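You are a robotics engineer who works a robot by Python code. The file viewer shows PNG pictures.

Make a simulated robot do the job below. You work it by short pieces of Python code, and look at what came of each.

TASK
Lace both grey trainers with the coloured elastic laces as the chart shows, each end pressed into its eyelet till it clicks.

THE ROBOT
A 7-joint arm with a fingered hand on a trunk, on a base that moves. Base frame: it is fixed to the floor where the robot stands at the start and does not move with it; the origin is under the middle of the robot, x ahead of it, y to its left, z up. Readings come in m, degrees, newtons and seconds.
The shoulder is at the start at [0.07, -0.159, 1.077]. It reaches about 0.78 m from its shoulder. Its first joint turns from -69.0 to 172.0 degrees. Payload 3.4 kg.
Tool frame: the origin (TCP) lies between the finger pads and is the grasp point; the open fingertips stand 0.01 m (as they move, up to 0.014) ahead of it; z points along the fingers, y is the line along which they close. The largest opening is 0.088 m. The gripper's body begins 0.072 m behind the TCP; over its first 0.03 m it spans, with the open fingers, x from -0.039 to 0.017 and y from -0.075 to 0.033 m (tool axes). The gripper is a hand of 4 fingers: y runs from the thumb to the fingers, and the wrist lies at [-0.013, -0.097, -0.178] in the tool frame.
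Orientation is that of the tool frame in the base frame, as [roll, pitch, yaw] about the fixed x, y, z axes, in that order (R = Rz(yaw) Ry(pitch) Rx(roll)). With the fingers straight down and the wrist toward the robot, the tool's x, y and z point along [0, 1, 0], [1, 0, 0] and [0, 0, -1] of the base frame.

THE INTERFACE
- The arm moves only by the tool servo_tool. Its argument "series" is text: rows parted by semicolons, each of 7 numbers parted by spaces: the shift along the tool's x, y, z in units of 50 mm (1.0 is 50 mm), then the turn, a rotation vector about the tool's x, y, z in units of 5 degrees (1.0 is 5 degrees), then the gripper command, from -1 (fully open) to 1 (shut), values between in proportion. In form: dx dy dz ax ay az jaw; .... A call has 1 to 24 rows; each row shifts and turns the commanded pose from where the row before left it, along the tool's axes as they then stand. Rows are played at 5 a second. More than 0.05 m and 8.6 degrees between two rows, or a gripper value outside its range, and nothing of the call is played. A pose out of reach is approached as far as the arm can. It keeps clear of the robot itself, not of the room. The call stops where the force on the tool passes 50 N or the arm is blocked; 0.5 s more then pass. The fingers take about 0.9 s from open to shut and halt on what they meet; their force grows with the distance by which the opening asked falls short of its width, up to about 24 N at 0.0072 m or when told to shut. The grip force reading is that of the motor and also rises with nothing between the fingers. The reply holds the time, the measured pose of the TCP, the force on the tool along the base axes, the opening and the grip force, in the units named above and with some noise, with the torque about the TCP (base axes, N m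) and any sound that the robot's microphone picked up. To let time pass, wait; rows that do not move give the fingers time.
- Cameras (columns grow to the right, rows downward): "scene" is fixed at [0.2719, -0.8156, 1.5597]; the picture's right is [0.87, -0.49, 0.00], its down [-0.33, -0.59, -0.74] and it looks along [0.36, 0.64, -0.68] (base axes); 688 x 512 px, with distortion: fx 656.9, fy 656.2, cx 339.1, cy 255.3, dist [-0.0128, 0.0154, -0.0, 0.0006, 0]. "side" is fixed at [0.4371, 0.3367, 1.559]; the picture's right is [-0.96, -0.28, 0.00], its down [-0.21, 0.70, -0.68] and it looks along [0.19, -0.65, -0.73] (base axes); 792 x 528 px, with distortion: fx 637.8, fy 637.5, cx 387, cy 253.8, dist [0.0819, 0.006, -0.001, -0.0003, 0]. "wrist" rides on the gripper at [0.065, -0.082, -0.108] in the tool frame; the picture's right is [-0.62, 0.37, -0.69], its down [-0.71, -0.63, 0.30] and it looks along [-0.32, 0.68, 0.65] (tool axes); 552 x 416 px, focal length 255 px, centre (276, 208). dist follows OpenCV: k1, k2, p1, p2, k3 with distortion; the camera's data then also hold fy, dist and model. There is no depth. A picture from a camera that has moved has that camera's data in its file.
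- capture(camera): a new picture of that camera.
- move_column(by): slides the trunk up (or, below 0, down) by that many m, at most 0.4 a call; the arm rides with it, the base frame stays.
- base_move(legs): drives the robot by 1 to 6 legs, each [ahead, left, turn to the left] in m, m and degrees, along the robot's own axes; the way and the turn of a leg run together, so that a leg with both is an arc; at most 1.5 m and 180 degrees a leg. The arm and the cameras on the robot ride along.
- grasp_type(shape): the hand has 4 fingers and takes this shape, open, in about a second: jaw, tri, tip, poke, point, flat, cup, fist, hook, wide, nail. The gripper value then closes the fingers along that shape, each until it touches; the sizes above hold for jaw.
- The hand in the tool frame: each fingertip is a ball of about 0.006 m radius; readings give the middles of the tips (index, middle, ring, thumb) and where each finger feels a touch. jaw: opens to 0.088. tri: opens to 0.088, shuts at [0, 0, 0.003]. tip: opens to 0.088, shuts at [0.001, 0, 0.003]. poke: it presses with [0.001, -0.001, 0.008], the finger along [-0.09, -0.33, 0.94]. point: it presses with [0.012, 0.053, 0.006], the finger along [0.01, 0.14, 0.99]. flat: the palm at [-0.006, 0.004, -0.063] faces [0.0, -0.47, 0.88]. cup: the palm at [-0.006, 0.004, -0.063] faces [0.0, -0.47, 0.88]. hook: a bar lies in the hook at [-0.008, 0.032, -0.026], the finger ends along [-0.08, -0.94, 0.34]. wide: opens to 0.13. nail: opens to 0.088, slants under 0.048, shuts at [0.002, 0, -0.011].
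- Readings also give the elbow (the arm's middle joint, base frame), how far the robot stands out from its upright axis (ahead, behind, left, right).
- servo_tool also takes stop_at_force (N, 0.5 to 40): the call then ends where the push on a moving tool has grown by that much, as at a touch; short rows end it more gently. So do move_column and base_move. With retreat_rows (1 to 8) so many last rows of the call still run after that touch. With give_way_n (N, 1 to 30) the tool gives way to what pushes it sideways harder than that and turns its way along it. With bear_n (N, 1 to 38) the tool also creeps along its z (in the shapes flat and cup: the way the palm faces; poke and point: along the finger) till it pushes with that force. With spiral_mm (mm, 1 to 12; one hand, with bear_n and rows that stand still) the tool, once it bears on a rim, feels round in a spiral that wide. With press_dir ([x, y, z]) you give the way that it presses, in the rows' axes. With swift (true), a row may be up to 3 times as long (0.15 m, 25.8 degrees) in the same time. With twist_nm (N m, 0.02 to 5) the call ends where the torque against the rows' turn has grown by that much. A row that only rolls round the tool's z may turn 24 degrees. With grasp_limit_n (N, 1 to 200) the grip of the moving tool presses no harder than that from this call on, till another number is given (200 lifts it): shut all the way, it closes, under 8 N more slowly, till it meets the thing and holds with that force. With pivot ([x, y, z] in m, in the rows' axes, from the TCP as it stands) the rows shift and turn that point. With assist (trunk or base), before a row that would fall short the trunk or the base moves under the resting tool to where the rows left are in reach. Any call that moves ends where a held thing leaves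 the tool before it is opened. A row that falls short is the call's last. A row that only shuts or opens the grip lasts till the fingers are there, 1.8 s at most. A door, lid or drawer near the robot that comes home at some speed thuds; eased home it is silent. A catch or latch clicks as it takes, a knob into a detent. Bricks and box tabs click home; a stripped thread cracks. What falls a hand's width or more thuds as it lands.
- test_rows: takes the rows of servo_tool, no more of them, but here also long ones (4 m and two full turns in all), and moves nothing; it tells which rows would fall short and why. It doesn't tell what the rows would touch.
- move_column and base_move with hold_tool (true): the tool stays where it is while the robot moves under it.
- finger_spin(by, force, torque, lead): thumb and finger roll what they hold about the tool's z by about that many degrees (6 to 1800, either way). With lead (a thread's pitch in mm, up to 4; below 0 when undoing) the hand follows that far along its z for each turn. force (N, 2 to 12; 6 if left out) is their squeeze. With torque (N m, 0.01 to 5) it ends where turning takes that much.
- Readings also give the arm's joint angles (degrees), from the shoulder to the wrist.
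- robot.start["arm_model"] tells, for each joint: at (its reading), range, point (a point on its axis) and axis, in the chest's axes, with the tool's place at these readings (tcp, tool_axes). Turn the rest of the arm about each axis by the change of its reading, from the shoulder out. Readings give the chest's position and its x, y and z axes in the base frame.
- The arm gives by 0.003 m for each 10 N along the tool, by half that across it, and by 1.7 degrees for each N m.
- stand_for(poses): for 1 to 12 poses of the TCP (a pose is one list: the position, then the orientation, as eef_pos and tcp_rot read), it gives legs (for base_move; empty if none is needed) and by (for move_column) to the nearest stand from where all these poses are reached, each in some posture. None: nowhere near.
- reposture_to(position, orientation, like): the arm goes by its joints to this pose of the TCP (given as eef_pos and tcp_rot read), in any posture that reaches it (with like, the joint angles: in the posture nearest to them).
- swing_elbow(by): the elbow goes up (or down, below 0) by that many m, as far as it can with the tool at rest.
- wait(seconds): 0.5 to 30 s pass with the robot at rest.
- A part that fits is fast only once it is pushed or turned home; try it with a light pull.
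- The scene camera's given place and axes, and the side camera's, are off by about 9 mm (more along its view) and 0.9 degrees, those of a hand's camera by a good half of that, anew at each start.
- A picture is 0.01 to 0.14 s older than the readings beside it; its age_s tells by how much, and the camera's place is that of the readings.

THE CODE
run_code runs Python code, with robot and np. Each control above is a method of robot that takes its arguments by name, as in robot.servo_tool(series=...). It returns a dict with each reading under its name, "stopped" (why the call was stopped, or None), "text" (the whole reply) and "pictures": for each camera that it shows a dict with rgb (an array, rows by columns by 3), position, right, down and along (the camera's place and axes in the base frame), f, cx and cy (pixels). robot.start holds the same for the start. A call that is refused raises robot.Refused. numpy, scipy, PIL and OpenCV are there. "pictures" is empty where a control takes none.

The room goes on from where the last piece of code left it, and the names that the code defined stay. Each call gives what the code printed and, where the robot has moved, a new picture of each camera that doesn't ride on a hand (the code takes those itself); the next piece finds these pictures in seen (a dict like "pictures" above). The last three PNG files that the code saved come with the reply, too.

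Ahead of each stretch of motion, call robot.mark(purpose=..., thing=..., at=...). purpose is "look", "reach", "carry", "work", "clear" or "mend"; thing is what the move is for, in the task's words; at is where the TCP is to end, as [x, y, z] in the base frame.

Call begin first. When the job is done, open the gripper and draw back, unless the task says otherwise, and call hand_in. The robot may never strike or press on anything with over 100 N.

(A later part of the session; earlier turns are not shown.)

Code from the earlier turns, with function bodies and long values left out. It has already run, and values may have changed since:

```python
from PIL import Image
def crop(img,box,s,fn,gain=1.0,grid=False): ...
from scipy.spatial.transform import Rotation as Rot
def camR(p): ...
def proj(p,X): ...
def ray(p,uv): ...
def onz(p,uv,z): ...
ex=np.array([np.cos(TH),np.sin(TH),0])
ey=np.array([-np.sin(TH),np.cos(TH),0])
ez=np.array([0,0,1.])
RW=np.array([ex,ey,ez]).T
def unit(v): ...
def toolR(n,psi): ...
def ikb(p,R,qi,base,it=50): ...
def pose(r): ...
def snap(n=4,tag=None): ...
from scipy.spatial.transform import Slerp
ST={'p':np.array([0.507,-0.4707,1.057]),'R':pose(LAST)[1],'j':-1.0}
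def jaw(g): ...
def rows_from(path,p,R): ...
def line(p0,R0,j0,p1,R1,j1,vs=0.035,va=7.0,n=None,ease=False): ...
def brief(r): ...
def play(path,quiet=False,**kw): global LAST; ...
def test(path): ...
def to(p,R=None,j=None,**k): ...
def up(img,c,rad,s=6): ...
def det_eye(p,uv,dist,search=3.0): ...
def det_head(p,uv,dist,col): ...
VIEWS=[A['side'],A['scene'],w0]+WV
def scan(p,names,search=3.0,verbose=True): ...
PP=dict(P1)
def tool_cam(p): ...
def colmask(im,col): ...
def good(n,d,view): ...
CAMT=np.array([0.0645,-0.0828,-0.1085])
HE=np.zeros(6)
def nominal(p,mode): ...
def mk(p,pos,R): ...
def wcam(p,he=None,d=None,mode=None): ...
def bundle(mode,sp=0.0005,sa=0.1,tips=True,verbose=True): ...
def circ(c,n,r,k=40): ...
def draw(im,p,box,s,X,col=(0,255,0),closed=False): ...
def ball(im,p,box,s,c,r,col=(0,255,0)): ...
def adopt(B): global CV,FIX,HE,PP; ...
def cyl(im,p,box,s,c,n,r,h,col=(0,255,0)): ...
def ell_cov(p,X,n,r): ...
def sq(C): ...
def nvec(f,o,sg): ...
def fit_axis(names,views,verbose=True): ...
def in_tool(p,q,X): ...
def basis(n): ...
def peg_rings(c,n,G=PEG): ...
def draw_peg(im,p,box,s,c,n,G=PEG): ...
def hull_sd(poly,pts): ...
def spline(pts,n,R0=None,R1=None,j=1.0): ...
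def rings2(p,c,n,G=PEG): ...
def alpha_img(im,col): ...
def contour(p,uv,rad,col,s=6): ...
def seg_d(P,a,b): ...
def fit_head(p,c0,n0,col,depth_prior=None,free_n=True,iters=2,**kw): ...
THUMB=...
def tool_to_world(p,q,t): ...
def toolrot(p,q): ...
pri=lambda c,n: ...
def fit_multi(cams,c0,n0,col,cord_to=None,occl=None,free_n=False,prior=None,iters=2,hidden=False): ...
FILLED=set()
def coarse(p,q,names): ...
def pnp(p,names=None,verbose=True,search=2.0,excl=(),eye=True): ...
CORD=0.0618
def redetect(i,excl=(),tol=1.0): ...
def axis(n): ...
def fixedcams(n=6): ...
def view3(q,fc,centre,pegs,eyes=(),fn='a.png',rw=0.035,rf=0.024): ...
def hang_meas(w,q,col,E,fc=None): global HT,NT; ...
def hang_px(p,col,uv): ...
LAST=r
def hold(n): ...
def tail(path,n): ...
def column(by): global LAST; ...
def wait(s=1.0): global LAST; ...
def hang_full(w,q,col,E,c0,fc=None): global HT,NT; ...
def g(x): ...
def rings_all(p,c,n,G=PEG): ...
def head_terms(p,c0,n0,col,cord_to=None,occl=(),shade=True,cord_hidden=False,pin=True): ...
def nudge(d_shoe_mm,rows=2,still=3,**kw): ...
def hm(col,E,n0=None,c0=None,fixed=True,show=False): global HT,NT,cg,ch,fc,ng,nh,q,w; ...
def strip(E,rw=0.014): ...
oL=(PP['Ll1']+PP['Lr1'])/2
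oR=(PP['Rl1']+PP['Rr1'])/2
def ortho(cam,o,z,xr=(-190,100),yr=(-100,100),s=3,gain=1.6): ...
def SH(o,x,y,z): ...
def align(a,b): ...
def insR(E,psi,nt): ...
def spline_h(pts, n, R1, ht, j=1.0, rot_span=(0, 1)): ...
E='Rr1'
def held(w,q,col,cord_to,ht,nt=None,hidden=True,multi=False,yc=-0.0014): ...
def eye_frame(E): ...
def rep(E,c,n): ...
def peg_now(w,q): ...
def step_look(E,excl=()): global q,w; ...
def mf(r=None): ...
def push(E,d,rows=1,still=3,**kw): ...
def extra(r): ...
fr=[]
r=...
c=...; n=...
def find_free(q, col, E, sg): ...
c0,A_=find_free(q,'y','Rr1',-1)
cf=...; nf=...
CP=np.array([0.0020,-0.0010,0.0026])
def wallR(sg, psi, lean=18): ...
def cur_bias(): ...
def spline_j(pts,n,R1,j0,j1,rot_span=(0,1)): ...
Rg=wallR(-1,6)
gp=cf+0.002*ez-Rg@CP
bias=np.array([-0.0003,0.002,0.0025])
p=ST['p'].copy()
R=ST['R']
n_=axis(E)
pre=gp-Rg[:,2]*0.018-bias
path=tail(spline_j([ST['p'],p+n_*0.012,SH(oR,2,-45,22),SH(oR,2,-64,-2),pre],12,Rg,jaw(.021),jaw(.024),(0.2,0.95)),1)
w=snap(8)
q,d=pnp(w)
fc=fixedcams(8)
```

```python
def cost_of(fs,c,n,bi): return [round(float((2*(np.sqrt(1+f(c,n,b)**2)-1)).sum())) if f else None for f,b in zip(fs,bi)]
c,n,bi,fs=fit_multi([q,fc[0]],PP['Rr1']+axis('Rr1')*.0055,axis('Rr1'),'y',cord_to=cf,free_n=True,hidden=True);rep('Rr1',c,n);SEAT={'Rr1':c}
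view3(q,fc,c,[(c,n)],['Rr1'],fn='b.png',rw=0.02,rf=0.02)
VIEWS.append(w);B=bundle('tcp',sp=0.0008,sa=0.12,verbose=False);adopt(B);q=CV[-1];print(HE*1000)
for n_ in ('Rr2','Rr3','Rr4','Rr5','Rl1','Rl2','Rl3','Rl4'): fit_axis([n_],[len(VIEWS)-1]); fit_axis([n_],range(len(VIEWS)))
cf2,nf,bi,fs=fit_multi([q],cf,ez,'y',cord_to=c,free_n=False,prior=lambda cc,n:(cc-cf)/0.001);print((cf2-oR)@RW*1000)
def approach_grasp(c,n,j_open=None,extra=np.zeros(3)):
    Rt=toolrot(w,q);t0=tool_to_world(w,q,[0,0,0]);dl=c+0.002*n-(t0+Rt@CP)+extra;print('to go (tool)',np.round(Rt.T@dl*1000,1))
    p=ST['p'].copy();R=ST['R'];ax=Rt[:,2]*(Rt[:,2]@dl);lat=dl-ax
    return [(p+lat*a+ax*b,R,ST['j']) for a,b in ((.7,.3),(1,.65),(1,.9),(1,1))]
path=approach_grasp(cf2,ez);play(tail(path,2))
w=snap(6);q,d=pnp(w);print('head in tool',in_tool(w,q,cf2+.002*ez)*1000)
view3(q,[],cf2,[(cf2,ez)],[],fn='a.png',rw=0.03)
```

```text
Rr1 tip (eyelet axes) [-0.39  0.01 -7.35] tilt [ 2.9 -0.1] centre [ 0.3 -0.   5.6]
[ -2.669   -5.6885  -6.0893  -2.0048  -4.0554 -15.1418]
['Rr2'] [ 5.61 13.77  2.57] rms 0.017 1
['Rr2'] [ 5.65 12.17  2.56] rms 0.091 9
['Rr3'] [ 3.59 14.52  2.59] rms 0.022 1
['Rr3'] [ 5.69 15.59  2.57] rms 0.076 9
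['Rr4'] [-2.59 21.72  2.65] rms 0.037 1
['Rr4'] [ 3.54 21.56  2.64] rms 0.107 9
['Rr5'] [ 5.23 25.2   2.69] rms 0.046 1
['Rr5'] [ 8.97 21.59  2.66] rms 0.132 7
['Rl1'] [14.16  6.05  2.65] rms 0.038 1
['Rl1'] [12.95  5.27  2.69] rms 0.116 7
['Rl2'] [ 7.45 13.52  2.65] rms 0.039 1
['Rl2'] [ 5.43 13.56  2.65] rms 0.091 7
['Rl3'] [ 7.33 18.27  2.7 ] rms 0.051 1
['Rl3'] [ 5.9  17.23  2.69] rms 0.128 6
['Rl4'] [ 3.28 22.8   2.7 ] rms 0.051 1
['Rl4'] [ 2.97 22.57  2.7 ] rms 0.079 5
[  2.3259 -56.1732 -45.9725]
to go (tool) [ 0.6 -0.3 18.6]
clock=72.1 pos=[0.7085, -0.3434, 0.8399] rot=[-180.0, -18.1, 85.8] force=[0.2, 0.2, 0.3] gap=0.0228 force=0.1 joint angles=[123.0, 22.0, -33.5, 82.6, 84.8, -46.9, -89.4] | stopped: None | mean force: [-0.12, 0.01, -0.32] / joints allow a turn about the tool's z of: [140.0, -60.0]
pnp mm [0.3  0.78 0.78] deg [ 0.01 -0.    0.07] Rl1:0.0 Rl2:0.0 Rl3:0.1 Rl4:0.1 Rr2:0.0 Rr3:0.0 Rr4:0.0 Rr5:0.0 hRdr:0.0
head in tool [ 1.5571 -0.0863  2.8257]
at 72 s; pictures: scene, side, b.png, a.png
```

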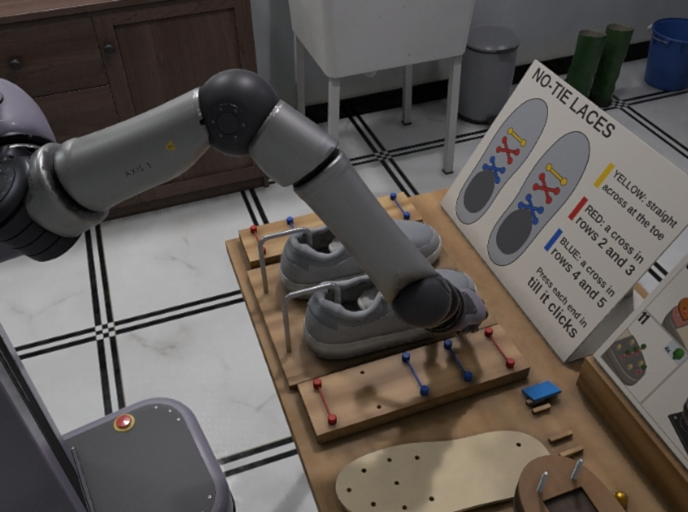

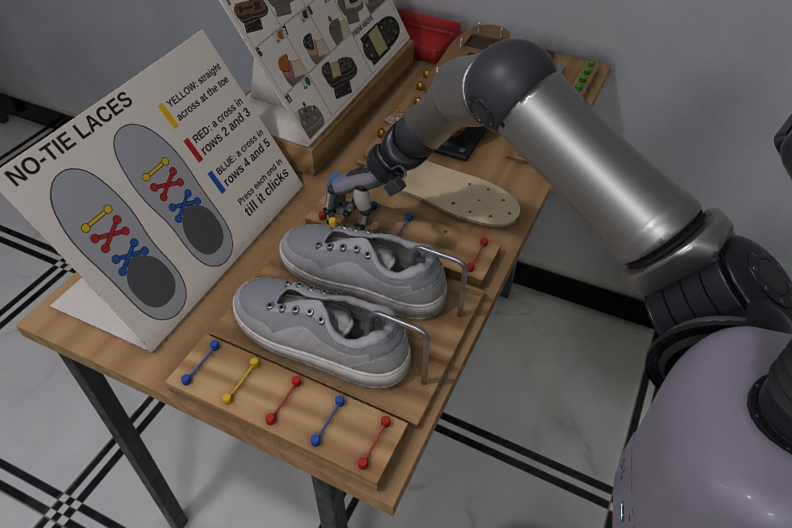

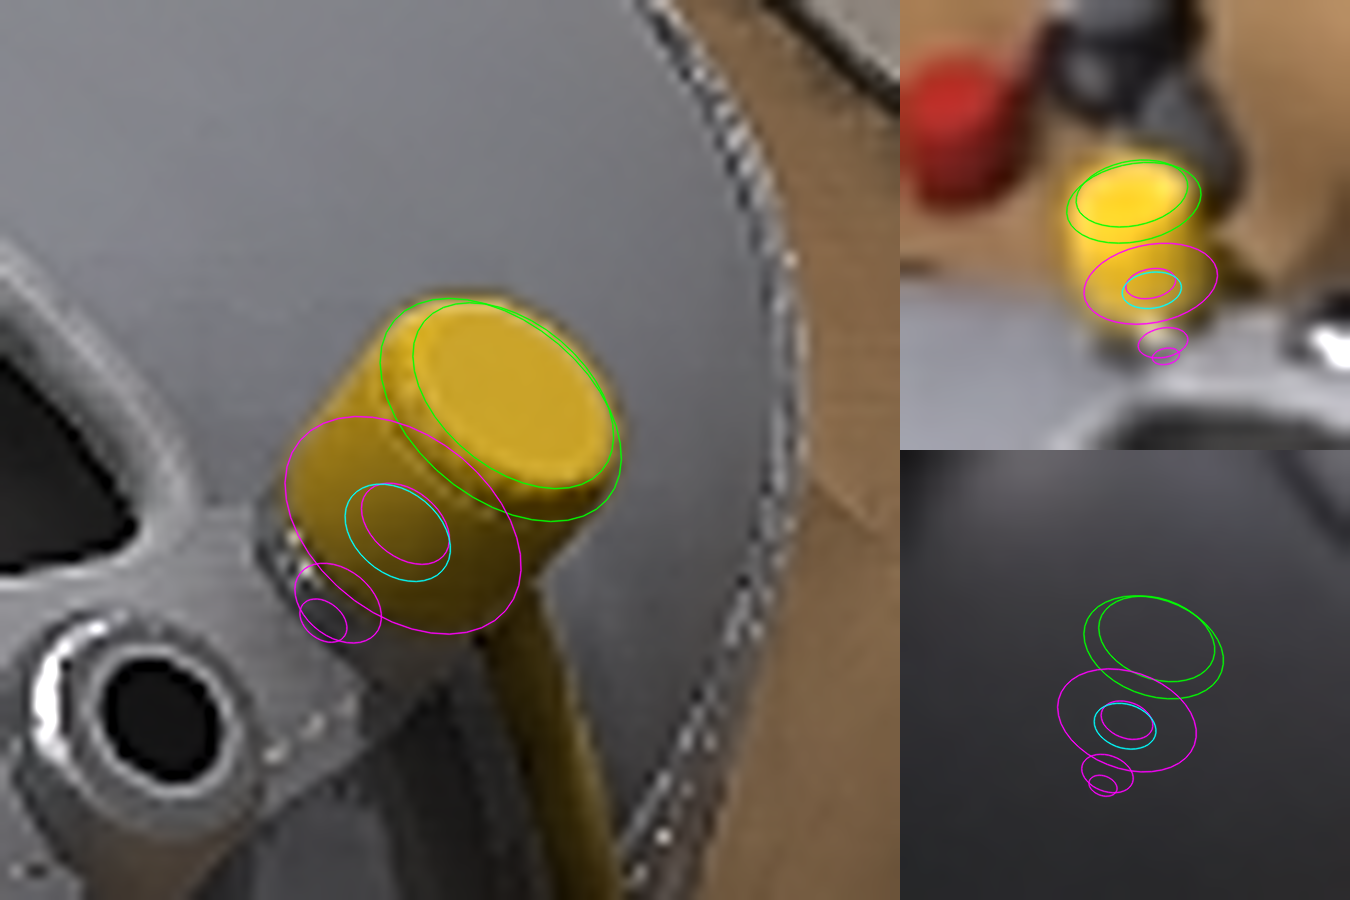

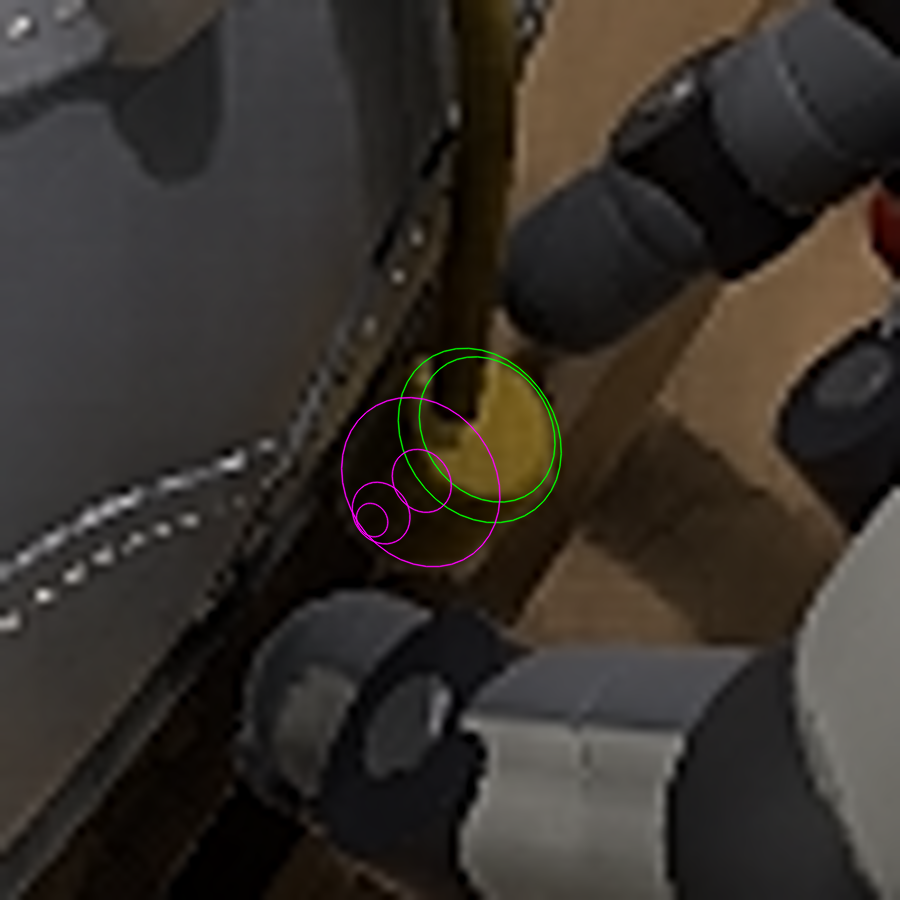

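```python
AXF={1:(9,4.5),2:(6,12.5),3:(5,15.5),4:(2,21.5),5:(7,22.5)}
p=ST['p'].copy();R=ST['R']
play([(p,R,1.0)]*3,grasp_limit_n=16)
w=snap(8);q,d=pnp(w)
Rt=toolrot(w,q);HT=in_tool(w,q,cf2);NT=Rt.T@ez;print(HT*1000,np.degrees(NT))
ch,nh,HT1,NT1=held(w,q,'y',SEAT['Rr1'],HT,NT,hidden=False,multi=True)
view3(q,[],ch,[(ch,nh)],[],fn='a.png',rw=0.022)
```

```text
clock=74.1 pos=[0.709, -0.3423, 0.8408] rot=[-180.0, -18.1, 85.8] force=[-0.1, -2.5, -0.3] gap=0.0059 force=7.7 joint angles=[123.0, 22.0, -33.5, 82.6, 84.8, -46.9, -89.4] | stopped: None | mean force: [0.11, -0.93, 0.13] / touch: [[0.0021, 0.0043, 0.0043], -, -, [0.0015, -0.0068, 0.0033]] / joints allow a turn about the tool's z of: [140.0, -60.0]
pnp mm [ 0.05 -1.   -0.37] deg [-0.01  0.    0.06] Rl1:0.1 Rl2:0.1 Rl3:0.0 Rl4:0.1 Rr2:0.0 Rr3:0.0 Rr4:0.0 Rr5:0.0 hRdr:0.0
[ 1.6427 -0.3779  4.6942] [ 17.7874   0.0003 -54.4648]
    [ 1.9 -1.4  3.4] [33.4 -0.4] 125.9
    [ 1.9 -1.4  3.4] [33.6  0.2] 132.6
    [-1.2  4.3  9.4] [ 10.2 -14.4] 159.3
at 74 s; pictures: scene, side, a.png
```

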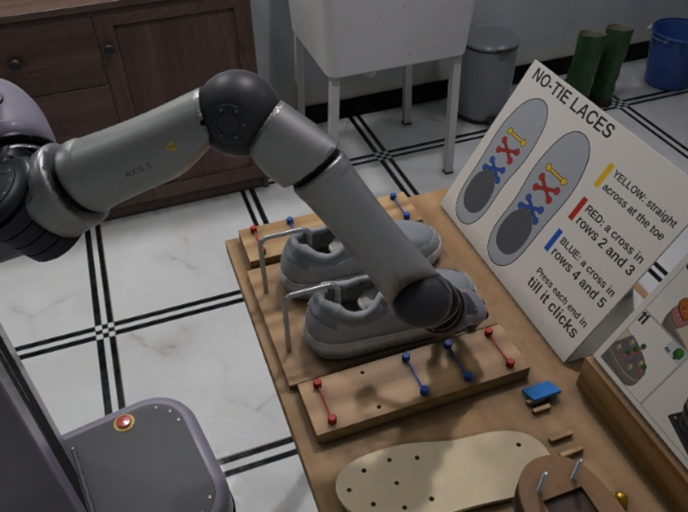

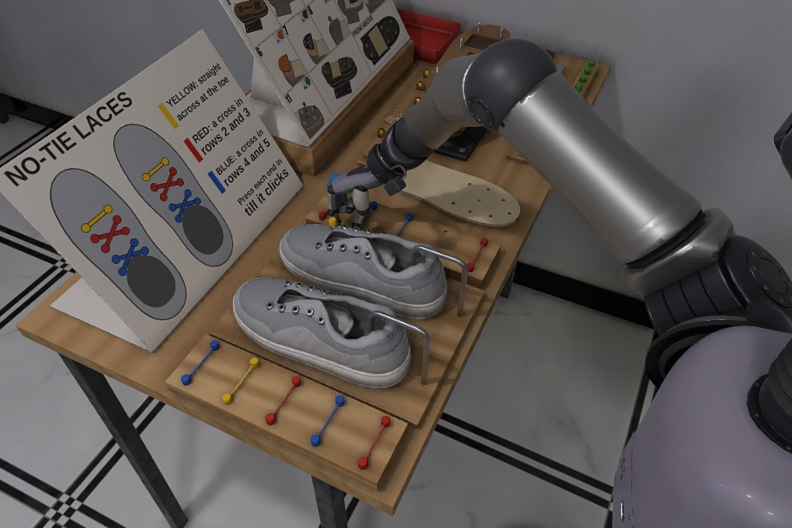

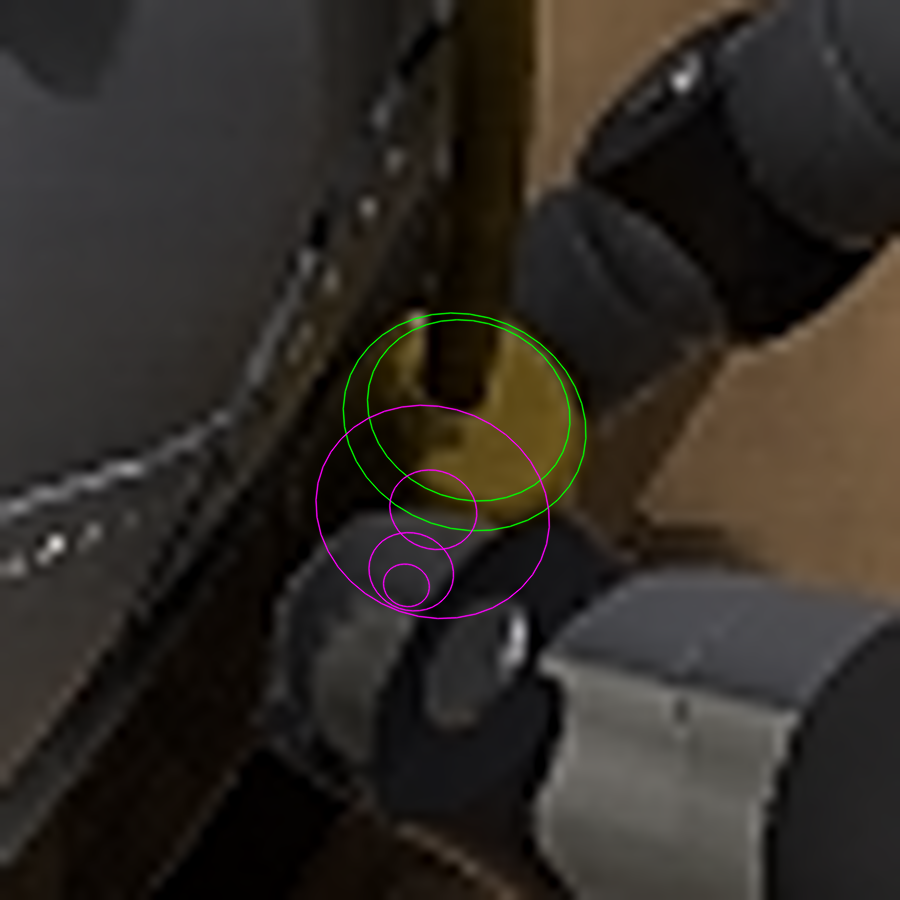

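```python
HT=np.array([.0016,-.0013,.0042]);NT=unit([0.38,0,-0.925]);E='Rl1'
bias=cur_bias();Ri=insR(E,-42,NT)
c0=tool_to_world(w,q,HT)
pts=[c0,SH(oR,2,-61,-28),SH(oR,2,-56,8),SH(oR,2,-30,33),SH(oR,2,2,34),PP[E]+axis(E)*0.021]
path=tail(spline_h([p_-bias for p_ in pts],18,Ri,HT,rot_span=(0.3,1)),2);print(test(path))
print([round(1000*np.linalg.norm(p_+R_@HT+bias-SEAT['Rr1'])) for p_,R_,_ in path])
robot.mark(purpose='carry',thing='yellow lace: second end to the left toe eyelet',at=list(PP[E]+axis(E)*0.025))
play(path)
w=snap(8);q,d=pnp(w,excl=[E]);fc=fixedcams(8)
crop(w['rgb'],(0,0,552,416),2.5,'b.png',1.4)
ch,nh,HT1,NT1=held(w,q,'y',SEAT['Rr1']-[0,0,.02],HT,NT,hidden=True,multi=True);rep(E,ch,nh)
view3(q,fc,ch,[(ch,nh)],[E],fn='a.png',rw=0.025)
```

```text
every row is in reach
fingertips at the last pose, as now bent (base frame): [[0.729, -0.269, 0.902], [0.709, -0.275, 0.952], [0.696, -0.282, 0.954], [0.717, -0.255, 0.905]]
[60, 58, 55, 51, 46, 40, 35, 31, 28, 28, 30, 33, 37, 40, 43, 46, 48, 49, 49, 49]
clock=78.2 pos=[0.7225, -0.264, 0.9071] rot=[-176.2, -13.0, 36.7] force=[0.5, 0.4, 0.3] gap=0.0062 force=7.3 joint angles=[133.1, -14.1, -34.3, 104.1, 80.5, -17.8, -23.7] | stopped: None | mean force: [0.33, -0.1, -0.01] / touch: [[0.0019, 0.0049, 0.0044], -, -, [0.0026, -0.0063, 0.003]] / joints allow a turn about the tool's z of: [0.0, 0.0]
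pnp mm [ 1.1  -1.04 -1.08] deg [-0.03  0.13  0.09] Lr1:0.2 Lr2:0.0 Lr3:0.2 Rl2:0.1 Rl3:0.0 Rl4:0.1 Rr3:0.1 Rr4:0.0 Rr5:0.1 hRcr:0.0
    [ 3.4 -1.4  3.7] [18.5  3.2] 64.7
    [ 3.4 -1.4  3.7] [18.5  3.2] 64.8
    [ 3.5 -1.4  3.6] [18.1  3. ] 64.7
Rl1 tip (eyelet axes) [0.75 2.04 8.88] tilt [ 0.2 -4.7] centre [ 0.8  1.  21.8]
at 78 s; pictures: scene, side, b.png, a.png
```

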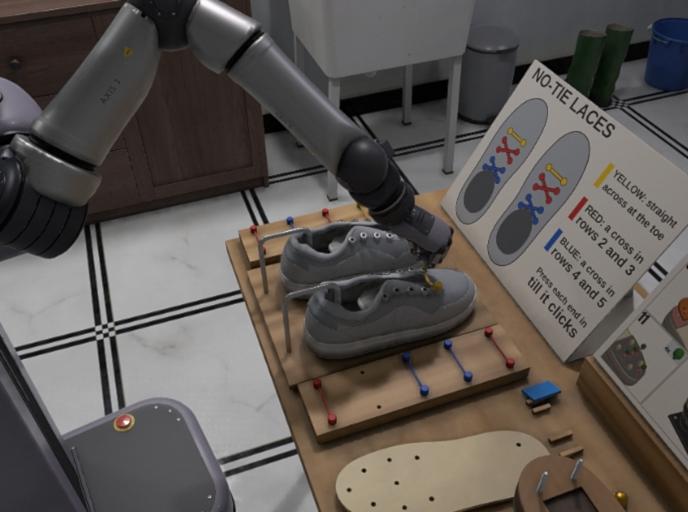

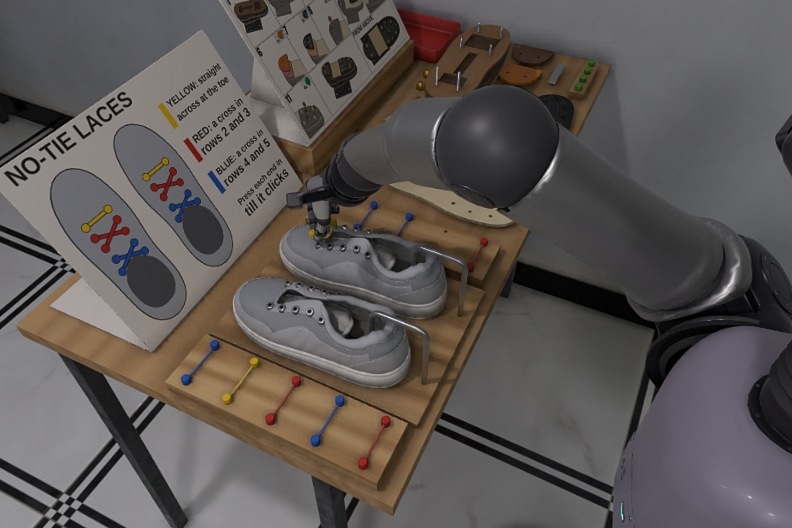

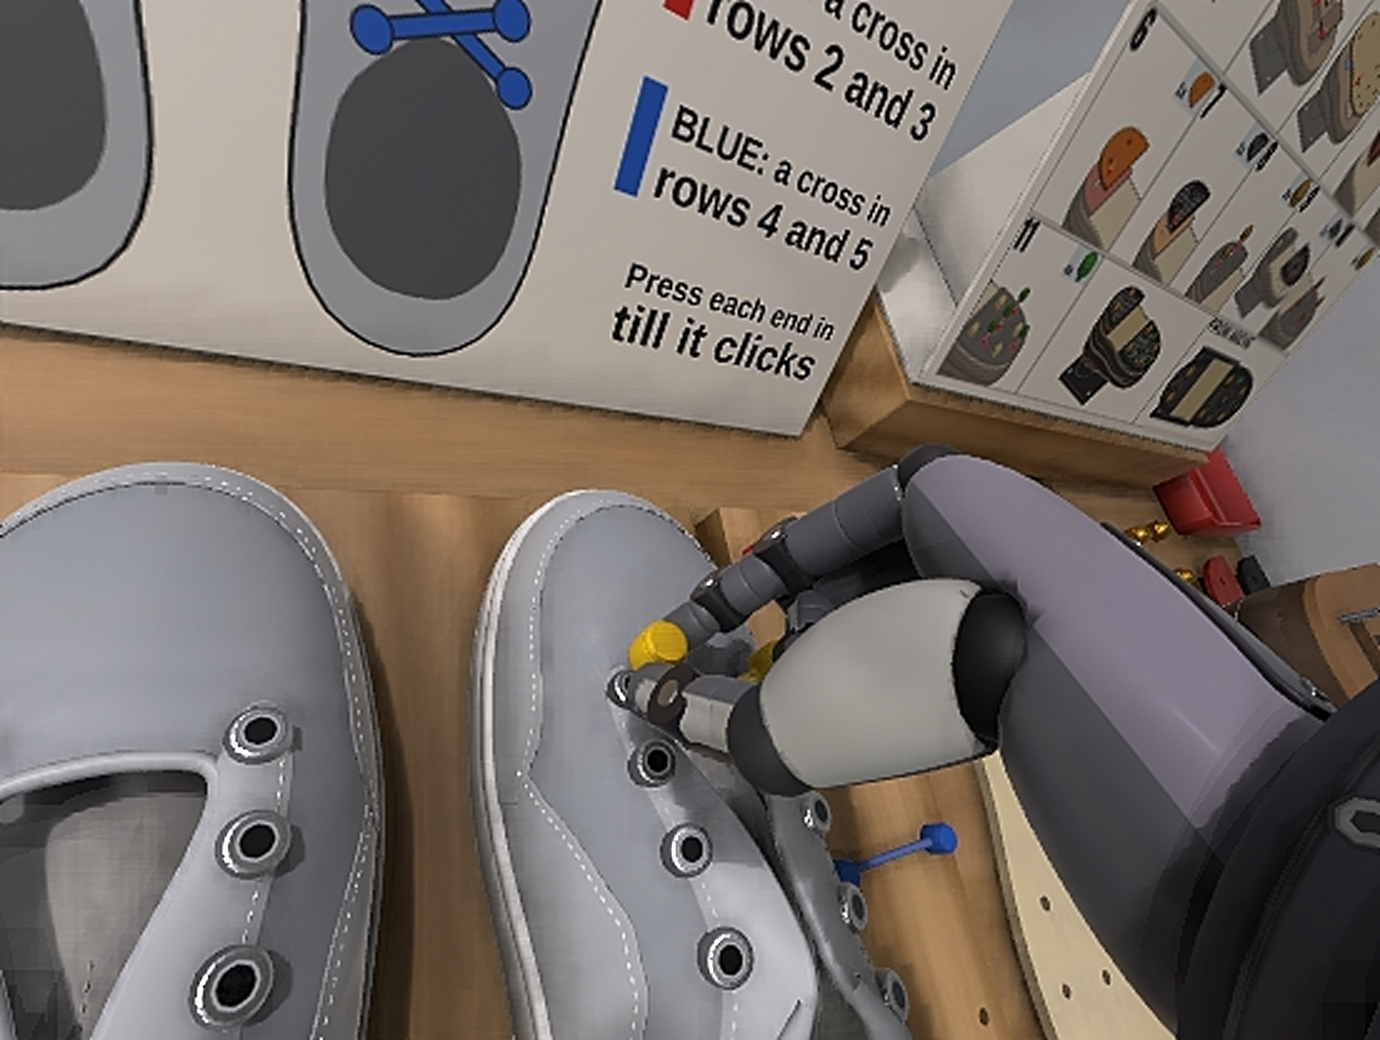

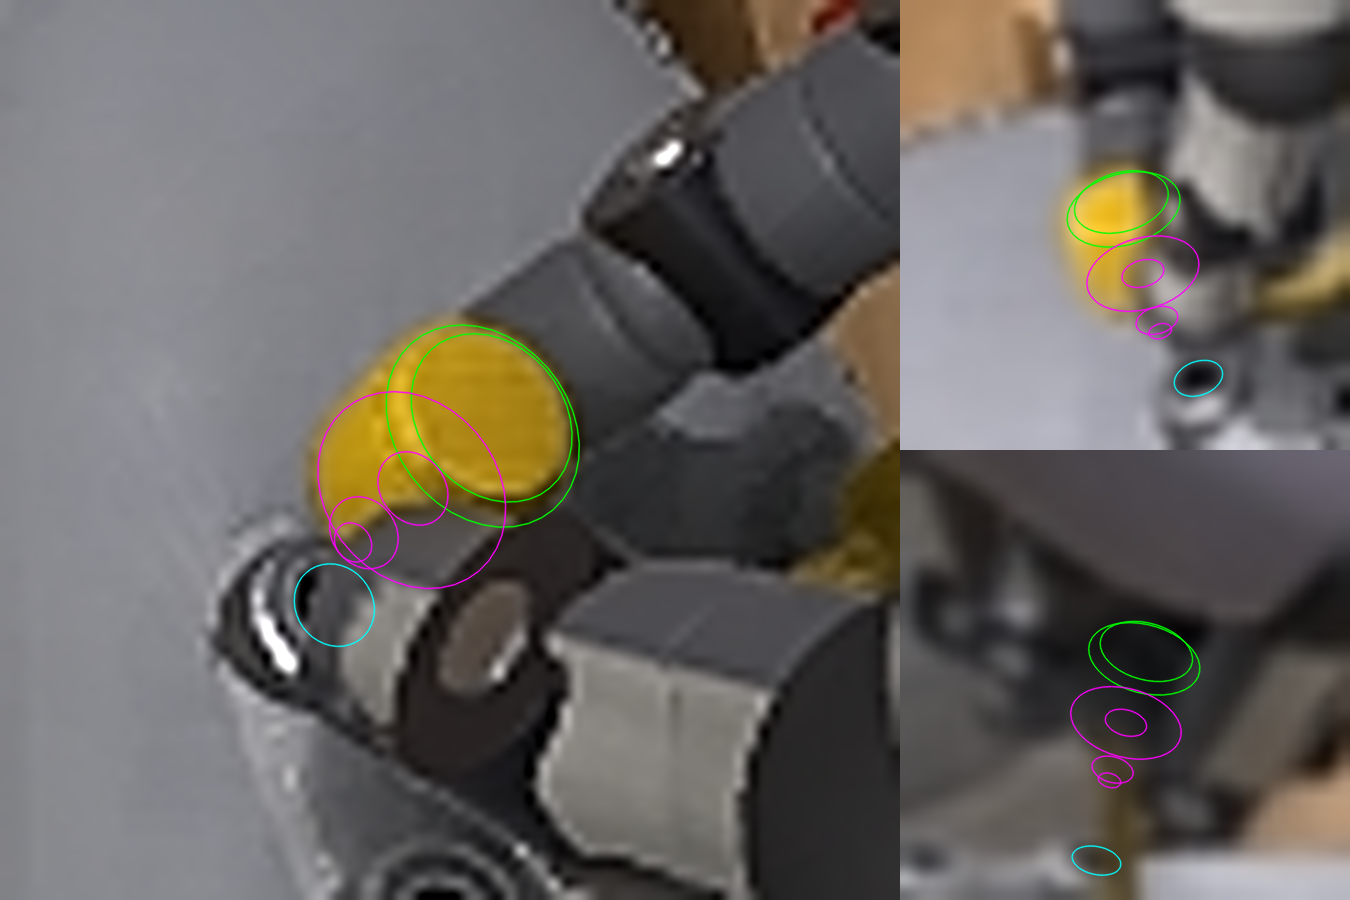

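```python
VIEWS.append(w);B=bundle('tcp',sp=0.0008,sa=0.12,verbose=False);adopt(B);q=CV[-1];print(HE*1000)
ch,nh,HT,NT=held(w,q,'y',SEAT['Rr1']-[0,0,.02],HT1,NT1,hidden=True);print(HT*1000,np.degrees(NT))
NT=unit(NT+[0,-0.015,0])
def line_up(E,h=0.0015,rot=True,n=3):
    c,nn=peg_now(w,q);Q=align(nn,axis(E)) if rot else np.eye(3);t0=tool_to_world(w,q,[0,0,0])
    t1=PP[E]+axis(E)*h-Q@(c-nn*.013-t0);dl=t1-t0;p=ST['p'].copy();R=ST['R'];ax=axis(E)*(axis(E)@dl);lat=dl-ax
    sl=Slerp([0,1],Rot.from_matrix([R,Q@R]));ang=np.degrees(Rot.from_matrix(Q).magnitude())
    st=((.6,.25),(1,.6),(1,.9),(1,1)) if ang<13 else ((.33,.1),(.66,.25),(1,.6),(1,.9),(1,1))
    return play(tail([(p+lat*a+ax*b,sl(a).as_matrix(),1.0) for a,b in st],1),quiet=True)
robot.mark(purpose='work',thing='yellow lace: press the second end into the left toe eyelet',at=list(PP[E]+axis(E)*0.01))
fr=[];line_up(E);tip=step_look(E)
p=ST['p'].copy();F=eye_frame(E);lat=F@np.array([-tip[0],-tip[1],0])/1000*0.8
r=play(tail([(p+lat-F[:,2]*z/1000,ST['R'],1.0) for z in (tip[2]*.5,tip[2]+.5,tip[2]+2,tip[2]+4)],3));print(mf()@F)
tip=step_look(E)
c,n,_,_=held(w,q,'y',SEAT['Rr1']-[0,0,.02],HT,NT,hidden=True);rep(E,c,n)
Image.fromarray(np.hstack(fr)).save('a.png')
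```

```text
[ -2.7654  -5.6344  -6.0606  -1.1603  -3.848  -16.1332]
[ 3.5354 -1.4252  3.6001] [ 18.5174   3.1773 -54.1278]
Rl1 tip (eyelet axes) [0.21 0.11 1.91] tilt [0.1 0. ] centre [ 0.2  0.1 14.9]
clock=81.4 pos=[0.7193, -0.2648, 0.892] rot=[-178.5, -9.5, 37.9] force=[0.3, 1.2, 1.1] gap=0.0031 force=10.4 joint angles=[134.4, -10.9, -28.8, 104.7, 72.6, -8.9, -20.8] | stopped: None | mean force: [-0.01, -0.15, 2.0] / joints allow a turn about the tool's z of: [0.0, 0.0]
[-0.2926 -0.3059  1.9605]
Rl1 tip (eyelet axes) [-0.51  0.57 -4.98] tilt [ 0.1 -0. ] centre [-0.5  0.6  8. ]
Rl1 tip (eyelet axes) [ 1.61  5.82 -8.08] tilt [ -4.8 -14.5] centre [0.5 2.5 4.4]
at 81 s; pictures: scene, side, a.png
```

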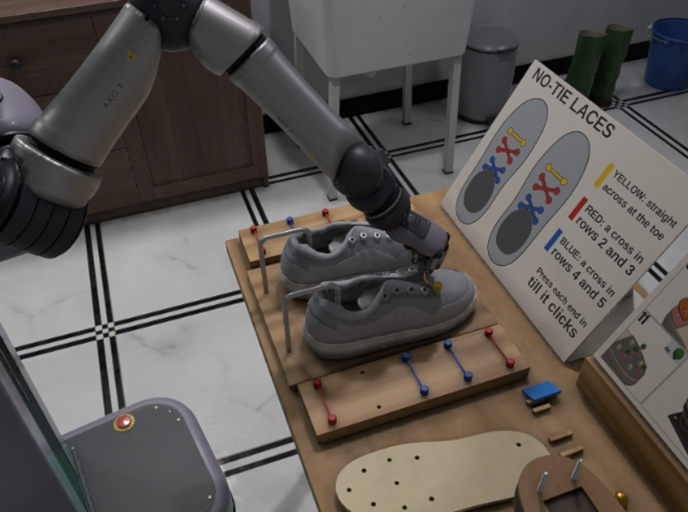

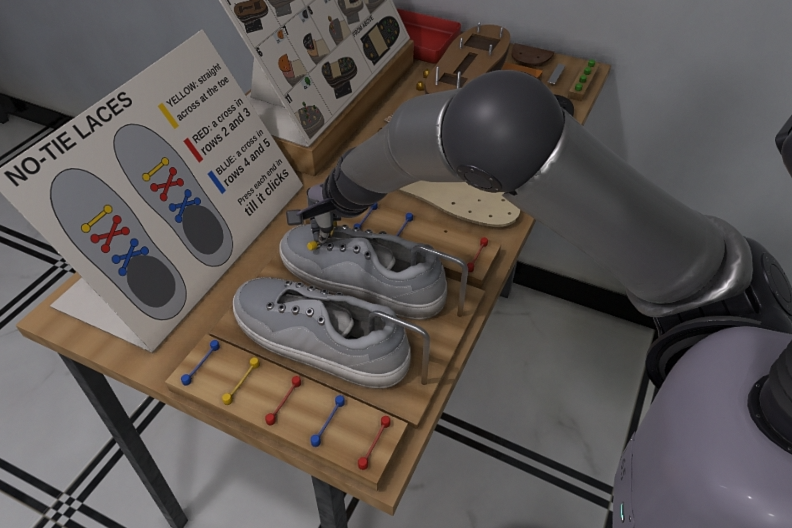

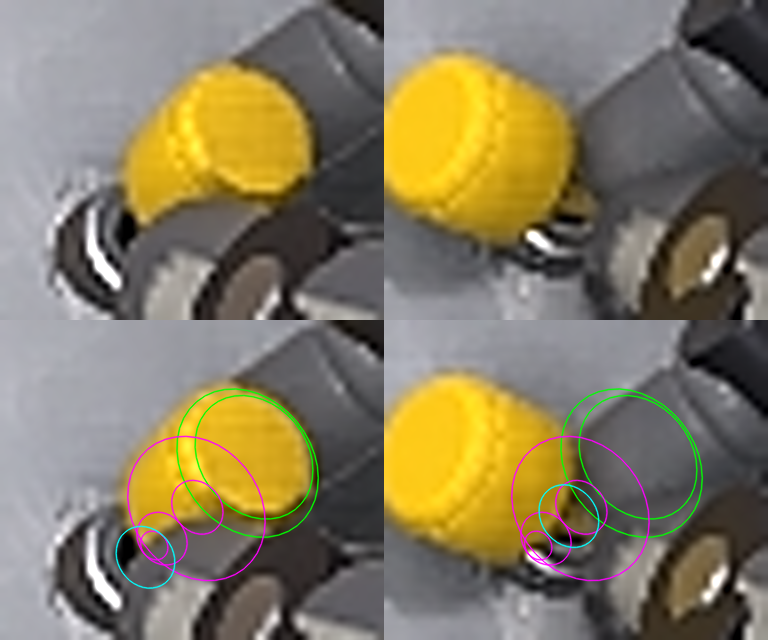

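```python
w=snap(8);q,d=pnp(w,excl=[E]);fc=fixedcams(8);print(LAST['text'])
view3(q,fc,PP[E]+[0,0,.005],[],[E],fn='a.png',rw=0.035,rf=0.03)
```

```text
pnp mm [ 0.54 -0.73  1.  ] deg [ 0.08  0.01 -0.03] Lr1:0.0 Lr2:0.1 Lr3:0.0 Rl2:0.1 Rl3:0.1 Rl4:0.1 Rr3:0.1 Rr4:0.1 hRcr:0.0
clock: 81.4
eef_pos: [0.7193, -0.2648, 0.892]
tcp_rot: [-178.5, -9.5, 37.9]
wrist_force: [0.3, 1.2, 1.1]
mean force: [-0.01, -0.15, 2.0]
wrist_torque: [-0.01, -0.01, -0.01]
finger_gap: 0.0031
finger_force: 10.4
shape: tip
fingertips: [[0.0026, 0.0015, 0.002], [-0.0071, -0.0022, -0.0494], [-0.0213, -0.0043, -0.0554], [-0.0033, -0.0047, 0.0011]]
joint angles: [134.4, -10.9, -28.8, 104.7, 72.6, -8.9, -20.8]
elbow: [0.4651, -0.0707, 1.262]
joints allow a turn about the tool's z of: [0.0, 0.0]
trunk travel left (down, up): [-0.711, 0.129]
robot x, y, heading: [0.181, 0.0508, -0.2]
stands out: [0.567, 0.244, 0.246, 0.368]
chest position: [0.1798, 0.047, 1.0877]
chest axes: [[1.0, -0.0014, -0.0007], [0.0014, 1.0, 0.0009], [0.0007, -0.0009, 1.0]]
at 81 s; pictures: a.png
```

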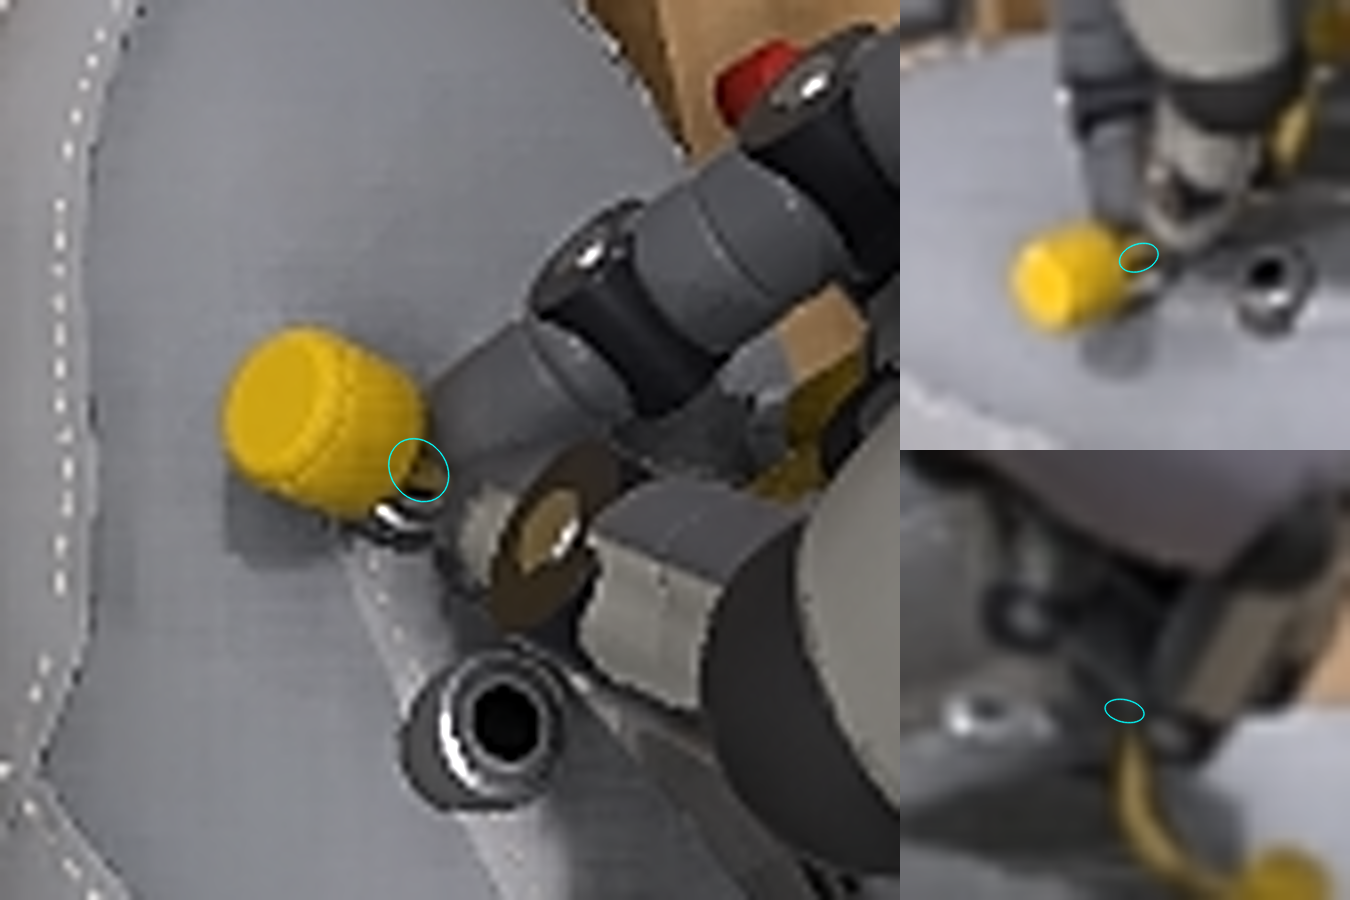

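```python
n0=RW@unit([.65,.55,.5]);c0=PP[E]+n0*0.011
for k in range(2):
    c,n,bi,fs=fit_multi([q,fc[0]],c0,n0,'y',free_n=True,iters=3);c0,n0=c,n
print((c-PP[E])@RW*1000,n@RW,'tip',(c-n*.013-PP[E])@RW*1000,cost_of(fs,c,n,bi),np.linalg.norm(c-SEAT['Rr1']))
print('in tool',in_tool(w,q,c)*1000,toolrot(w,q).T@n, 'Rr1 head in tool',in_tool(w,q,SEAT['Rr1'])*1000)
cf,nf=c,n
view3(q,fc,PP[E]+[0,0,.005],[(c,n)],[E],fn='a.png',rw=0.025,rf=0.025)
```

```text
[ 3.0035 11.0564  4.9551] [0.1943 0.8746 0.4442] tip [ 0.4772 -0.3133 -0.8196] [195, 21] 0.05633852457185499
in tool [11.7576 -6.2419  8.132 ] [ 0.8434 -0.448  -0.2966] Rr1 head in tool [-31.1924  28.9968  -1.2255]
at 81 s; pictures: a.png
```

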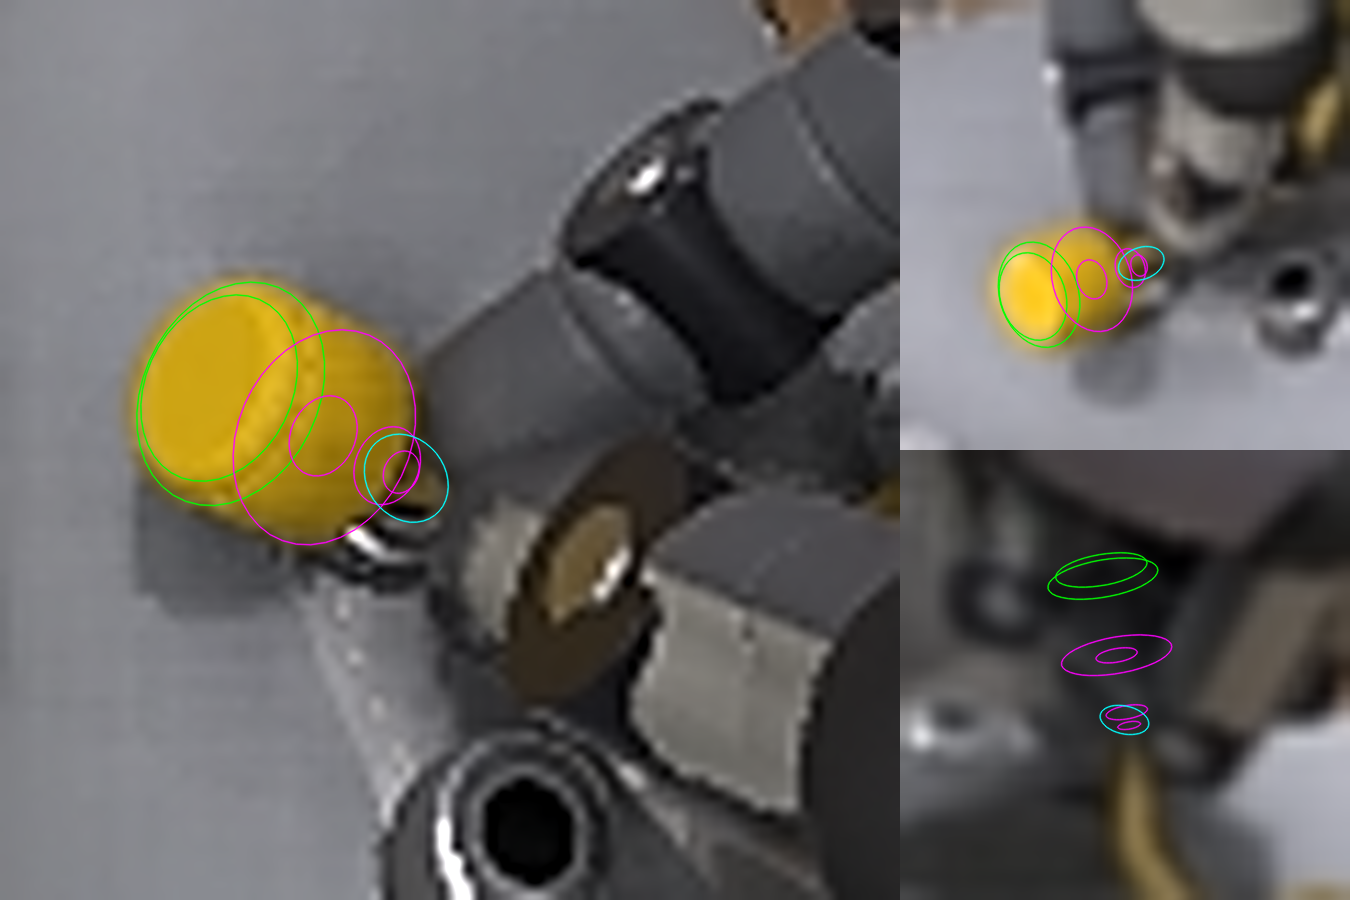

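```python
az=np.degrees(np.arctan2(nf@ey,nf@ex));print(az)
Rg=wallR(1,az-90,33);CP=np.array([0.0012,-0.0010,0.0026])
gp=cf+0.0015*nf-Rg@CP;bias=cur_bias()
p=ST['p'].copy();R=ST['R']
robot.mark(purpose='mend',thing='yellow lace: second end slipped from the pinch',at=list(gp))
pre=gp-Rg[:,2]*0.017-bias
path=[(p+[0,0,.001],R,jaw(.012))]
path+=tail([(a,b,jaw(.024)) for a,b,_ in spline_h([p+[0,0,.001],p+[0,0,.012],(p+pre)/2+[0,0,.014],pre],12,Rg,np.zeros(3),rot_span=(0.15,1))],1)
print(test(path));print('camera at',(gp+Rg@CAMT-oR)@RW*1000)
play(path,grasp_limit_n=9)
w=snap(8);q,d=pnp(w,excl=[E]);fc=fixedcams(8)
crop(w['rgb'],(0,0,552,416),2.5,'b.png',1.4)
view3(q,fc,PP[E]+[0,0,.005],[(cf,nf)],[E],fn='a.png',rw=0.035,rf=0.03)
```

```text
77.47276669166956
every row is in reach
fingertips at the last pose, as now bent (base frame): [[0.732, -0.241, 0.902], [0.737, -0.222, 0.95], [0.732, -0.229, 0.963], [0.726, -0.243, 0.906]]
camera at [-51.2645 163.1907  64.0109]
clock=86.6 pos=[0.7308, -0.2426, 0.9048] rot=[-179.9, 32.8, 67.1] force=[-0.2, 0.4, -0.1] gap=0.0258 force=0.1 joint angles=[134.6, -8.2, -9.8, 95.6, -66.6, -30.2, 70.0] | stopped: None | joints allow a turn about the tool's z of: [100.0, -120.0]
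pnp mm [ 0.81 -0.33  0.11] deg [ 0.02  0.03 -0.02] Ll1:0.2 Ll2:0.2 Ll3:0.1 Lr1:0.0 Lr2:0.1 Lr3:0.1 Rl2:0.1 Rl3:0.0 Rl4:0.0
at 87 s; pictures: scene, side, b.png, a.png
```

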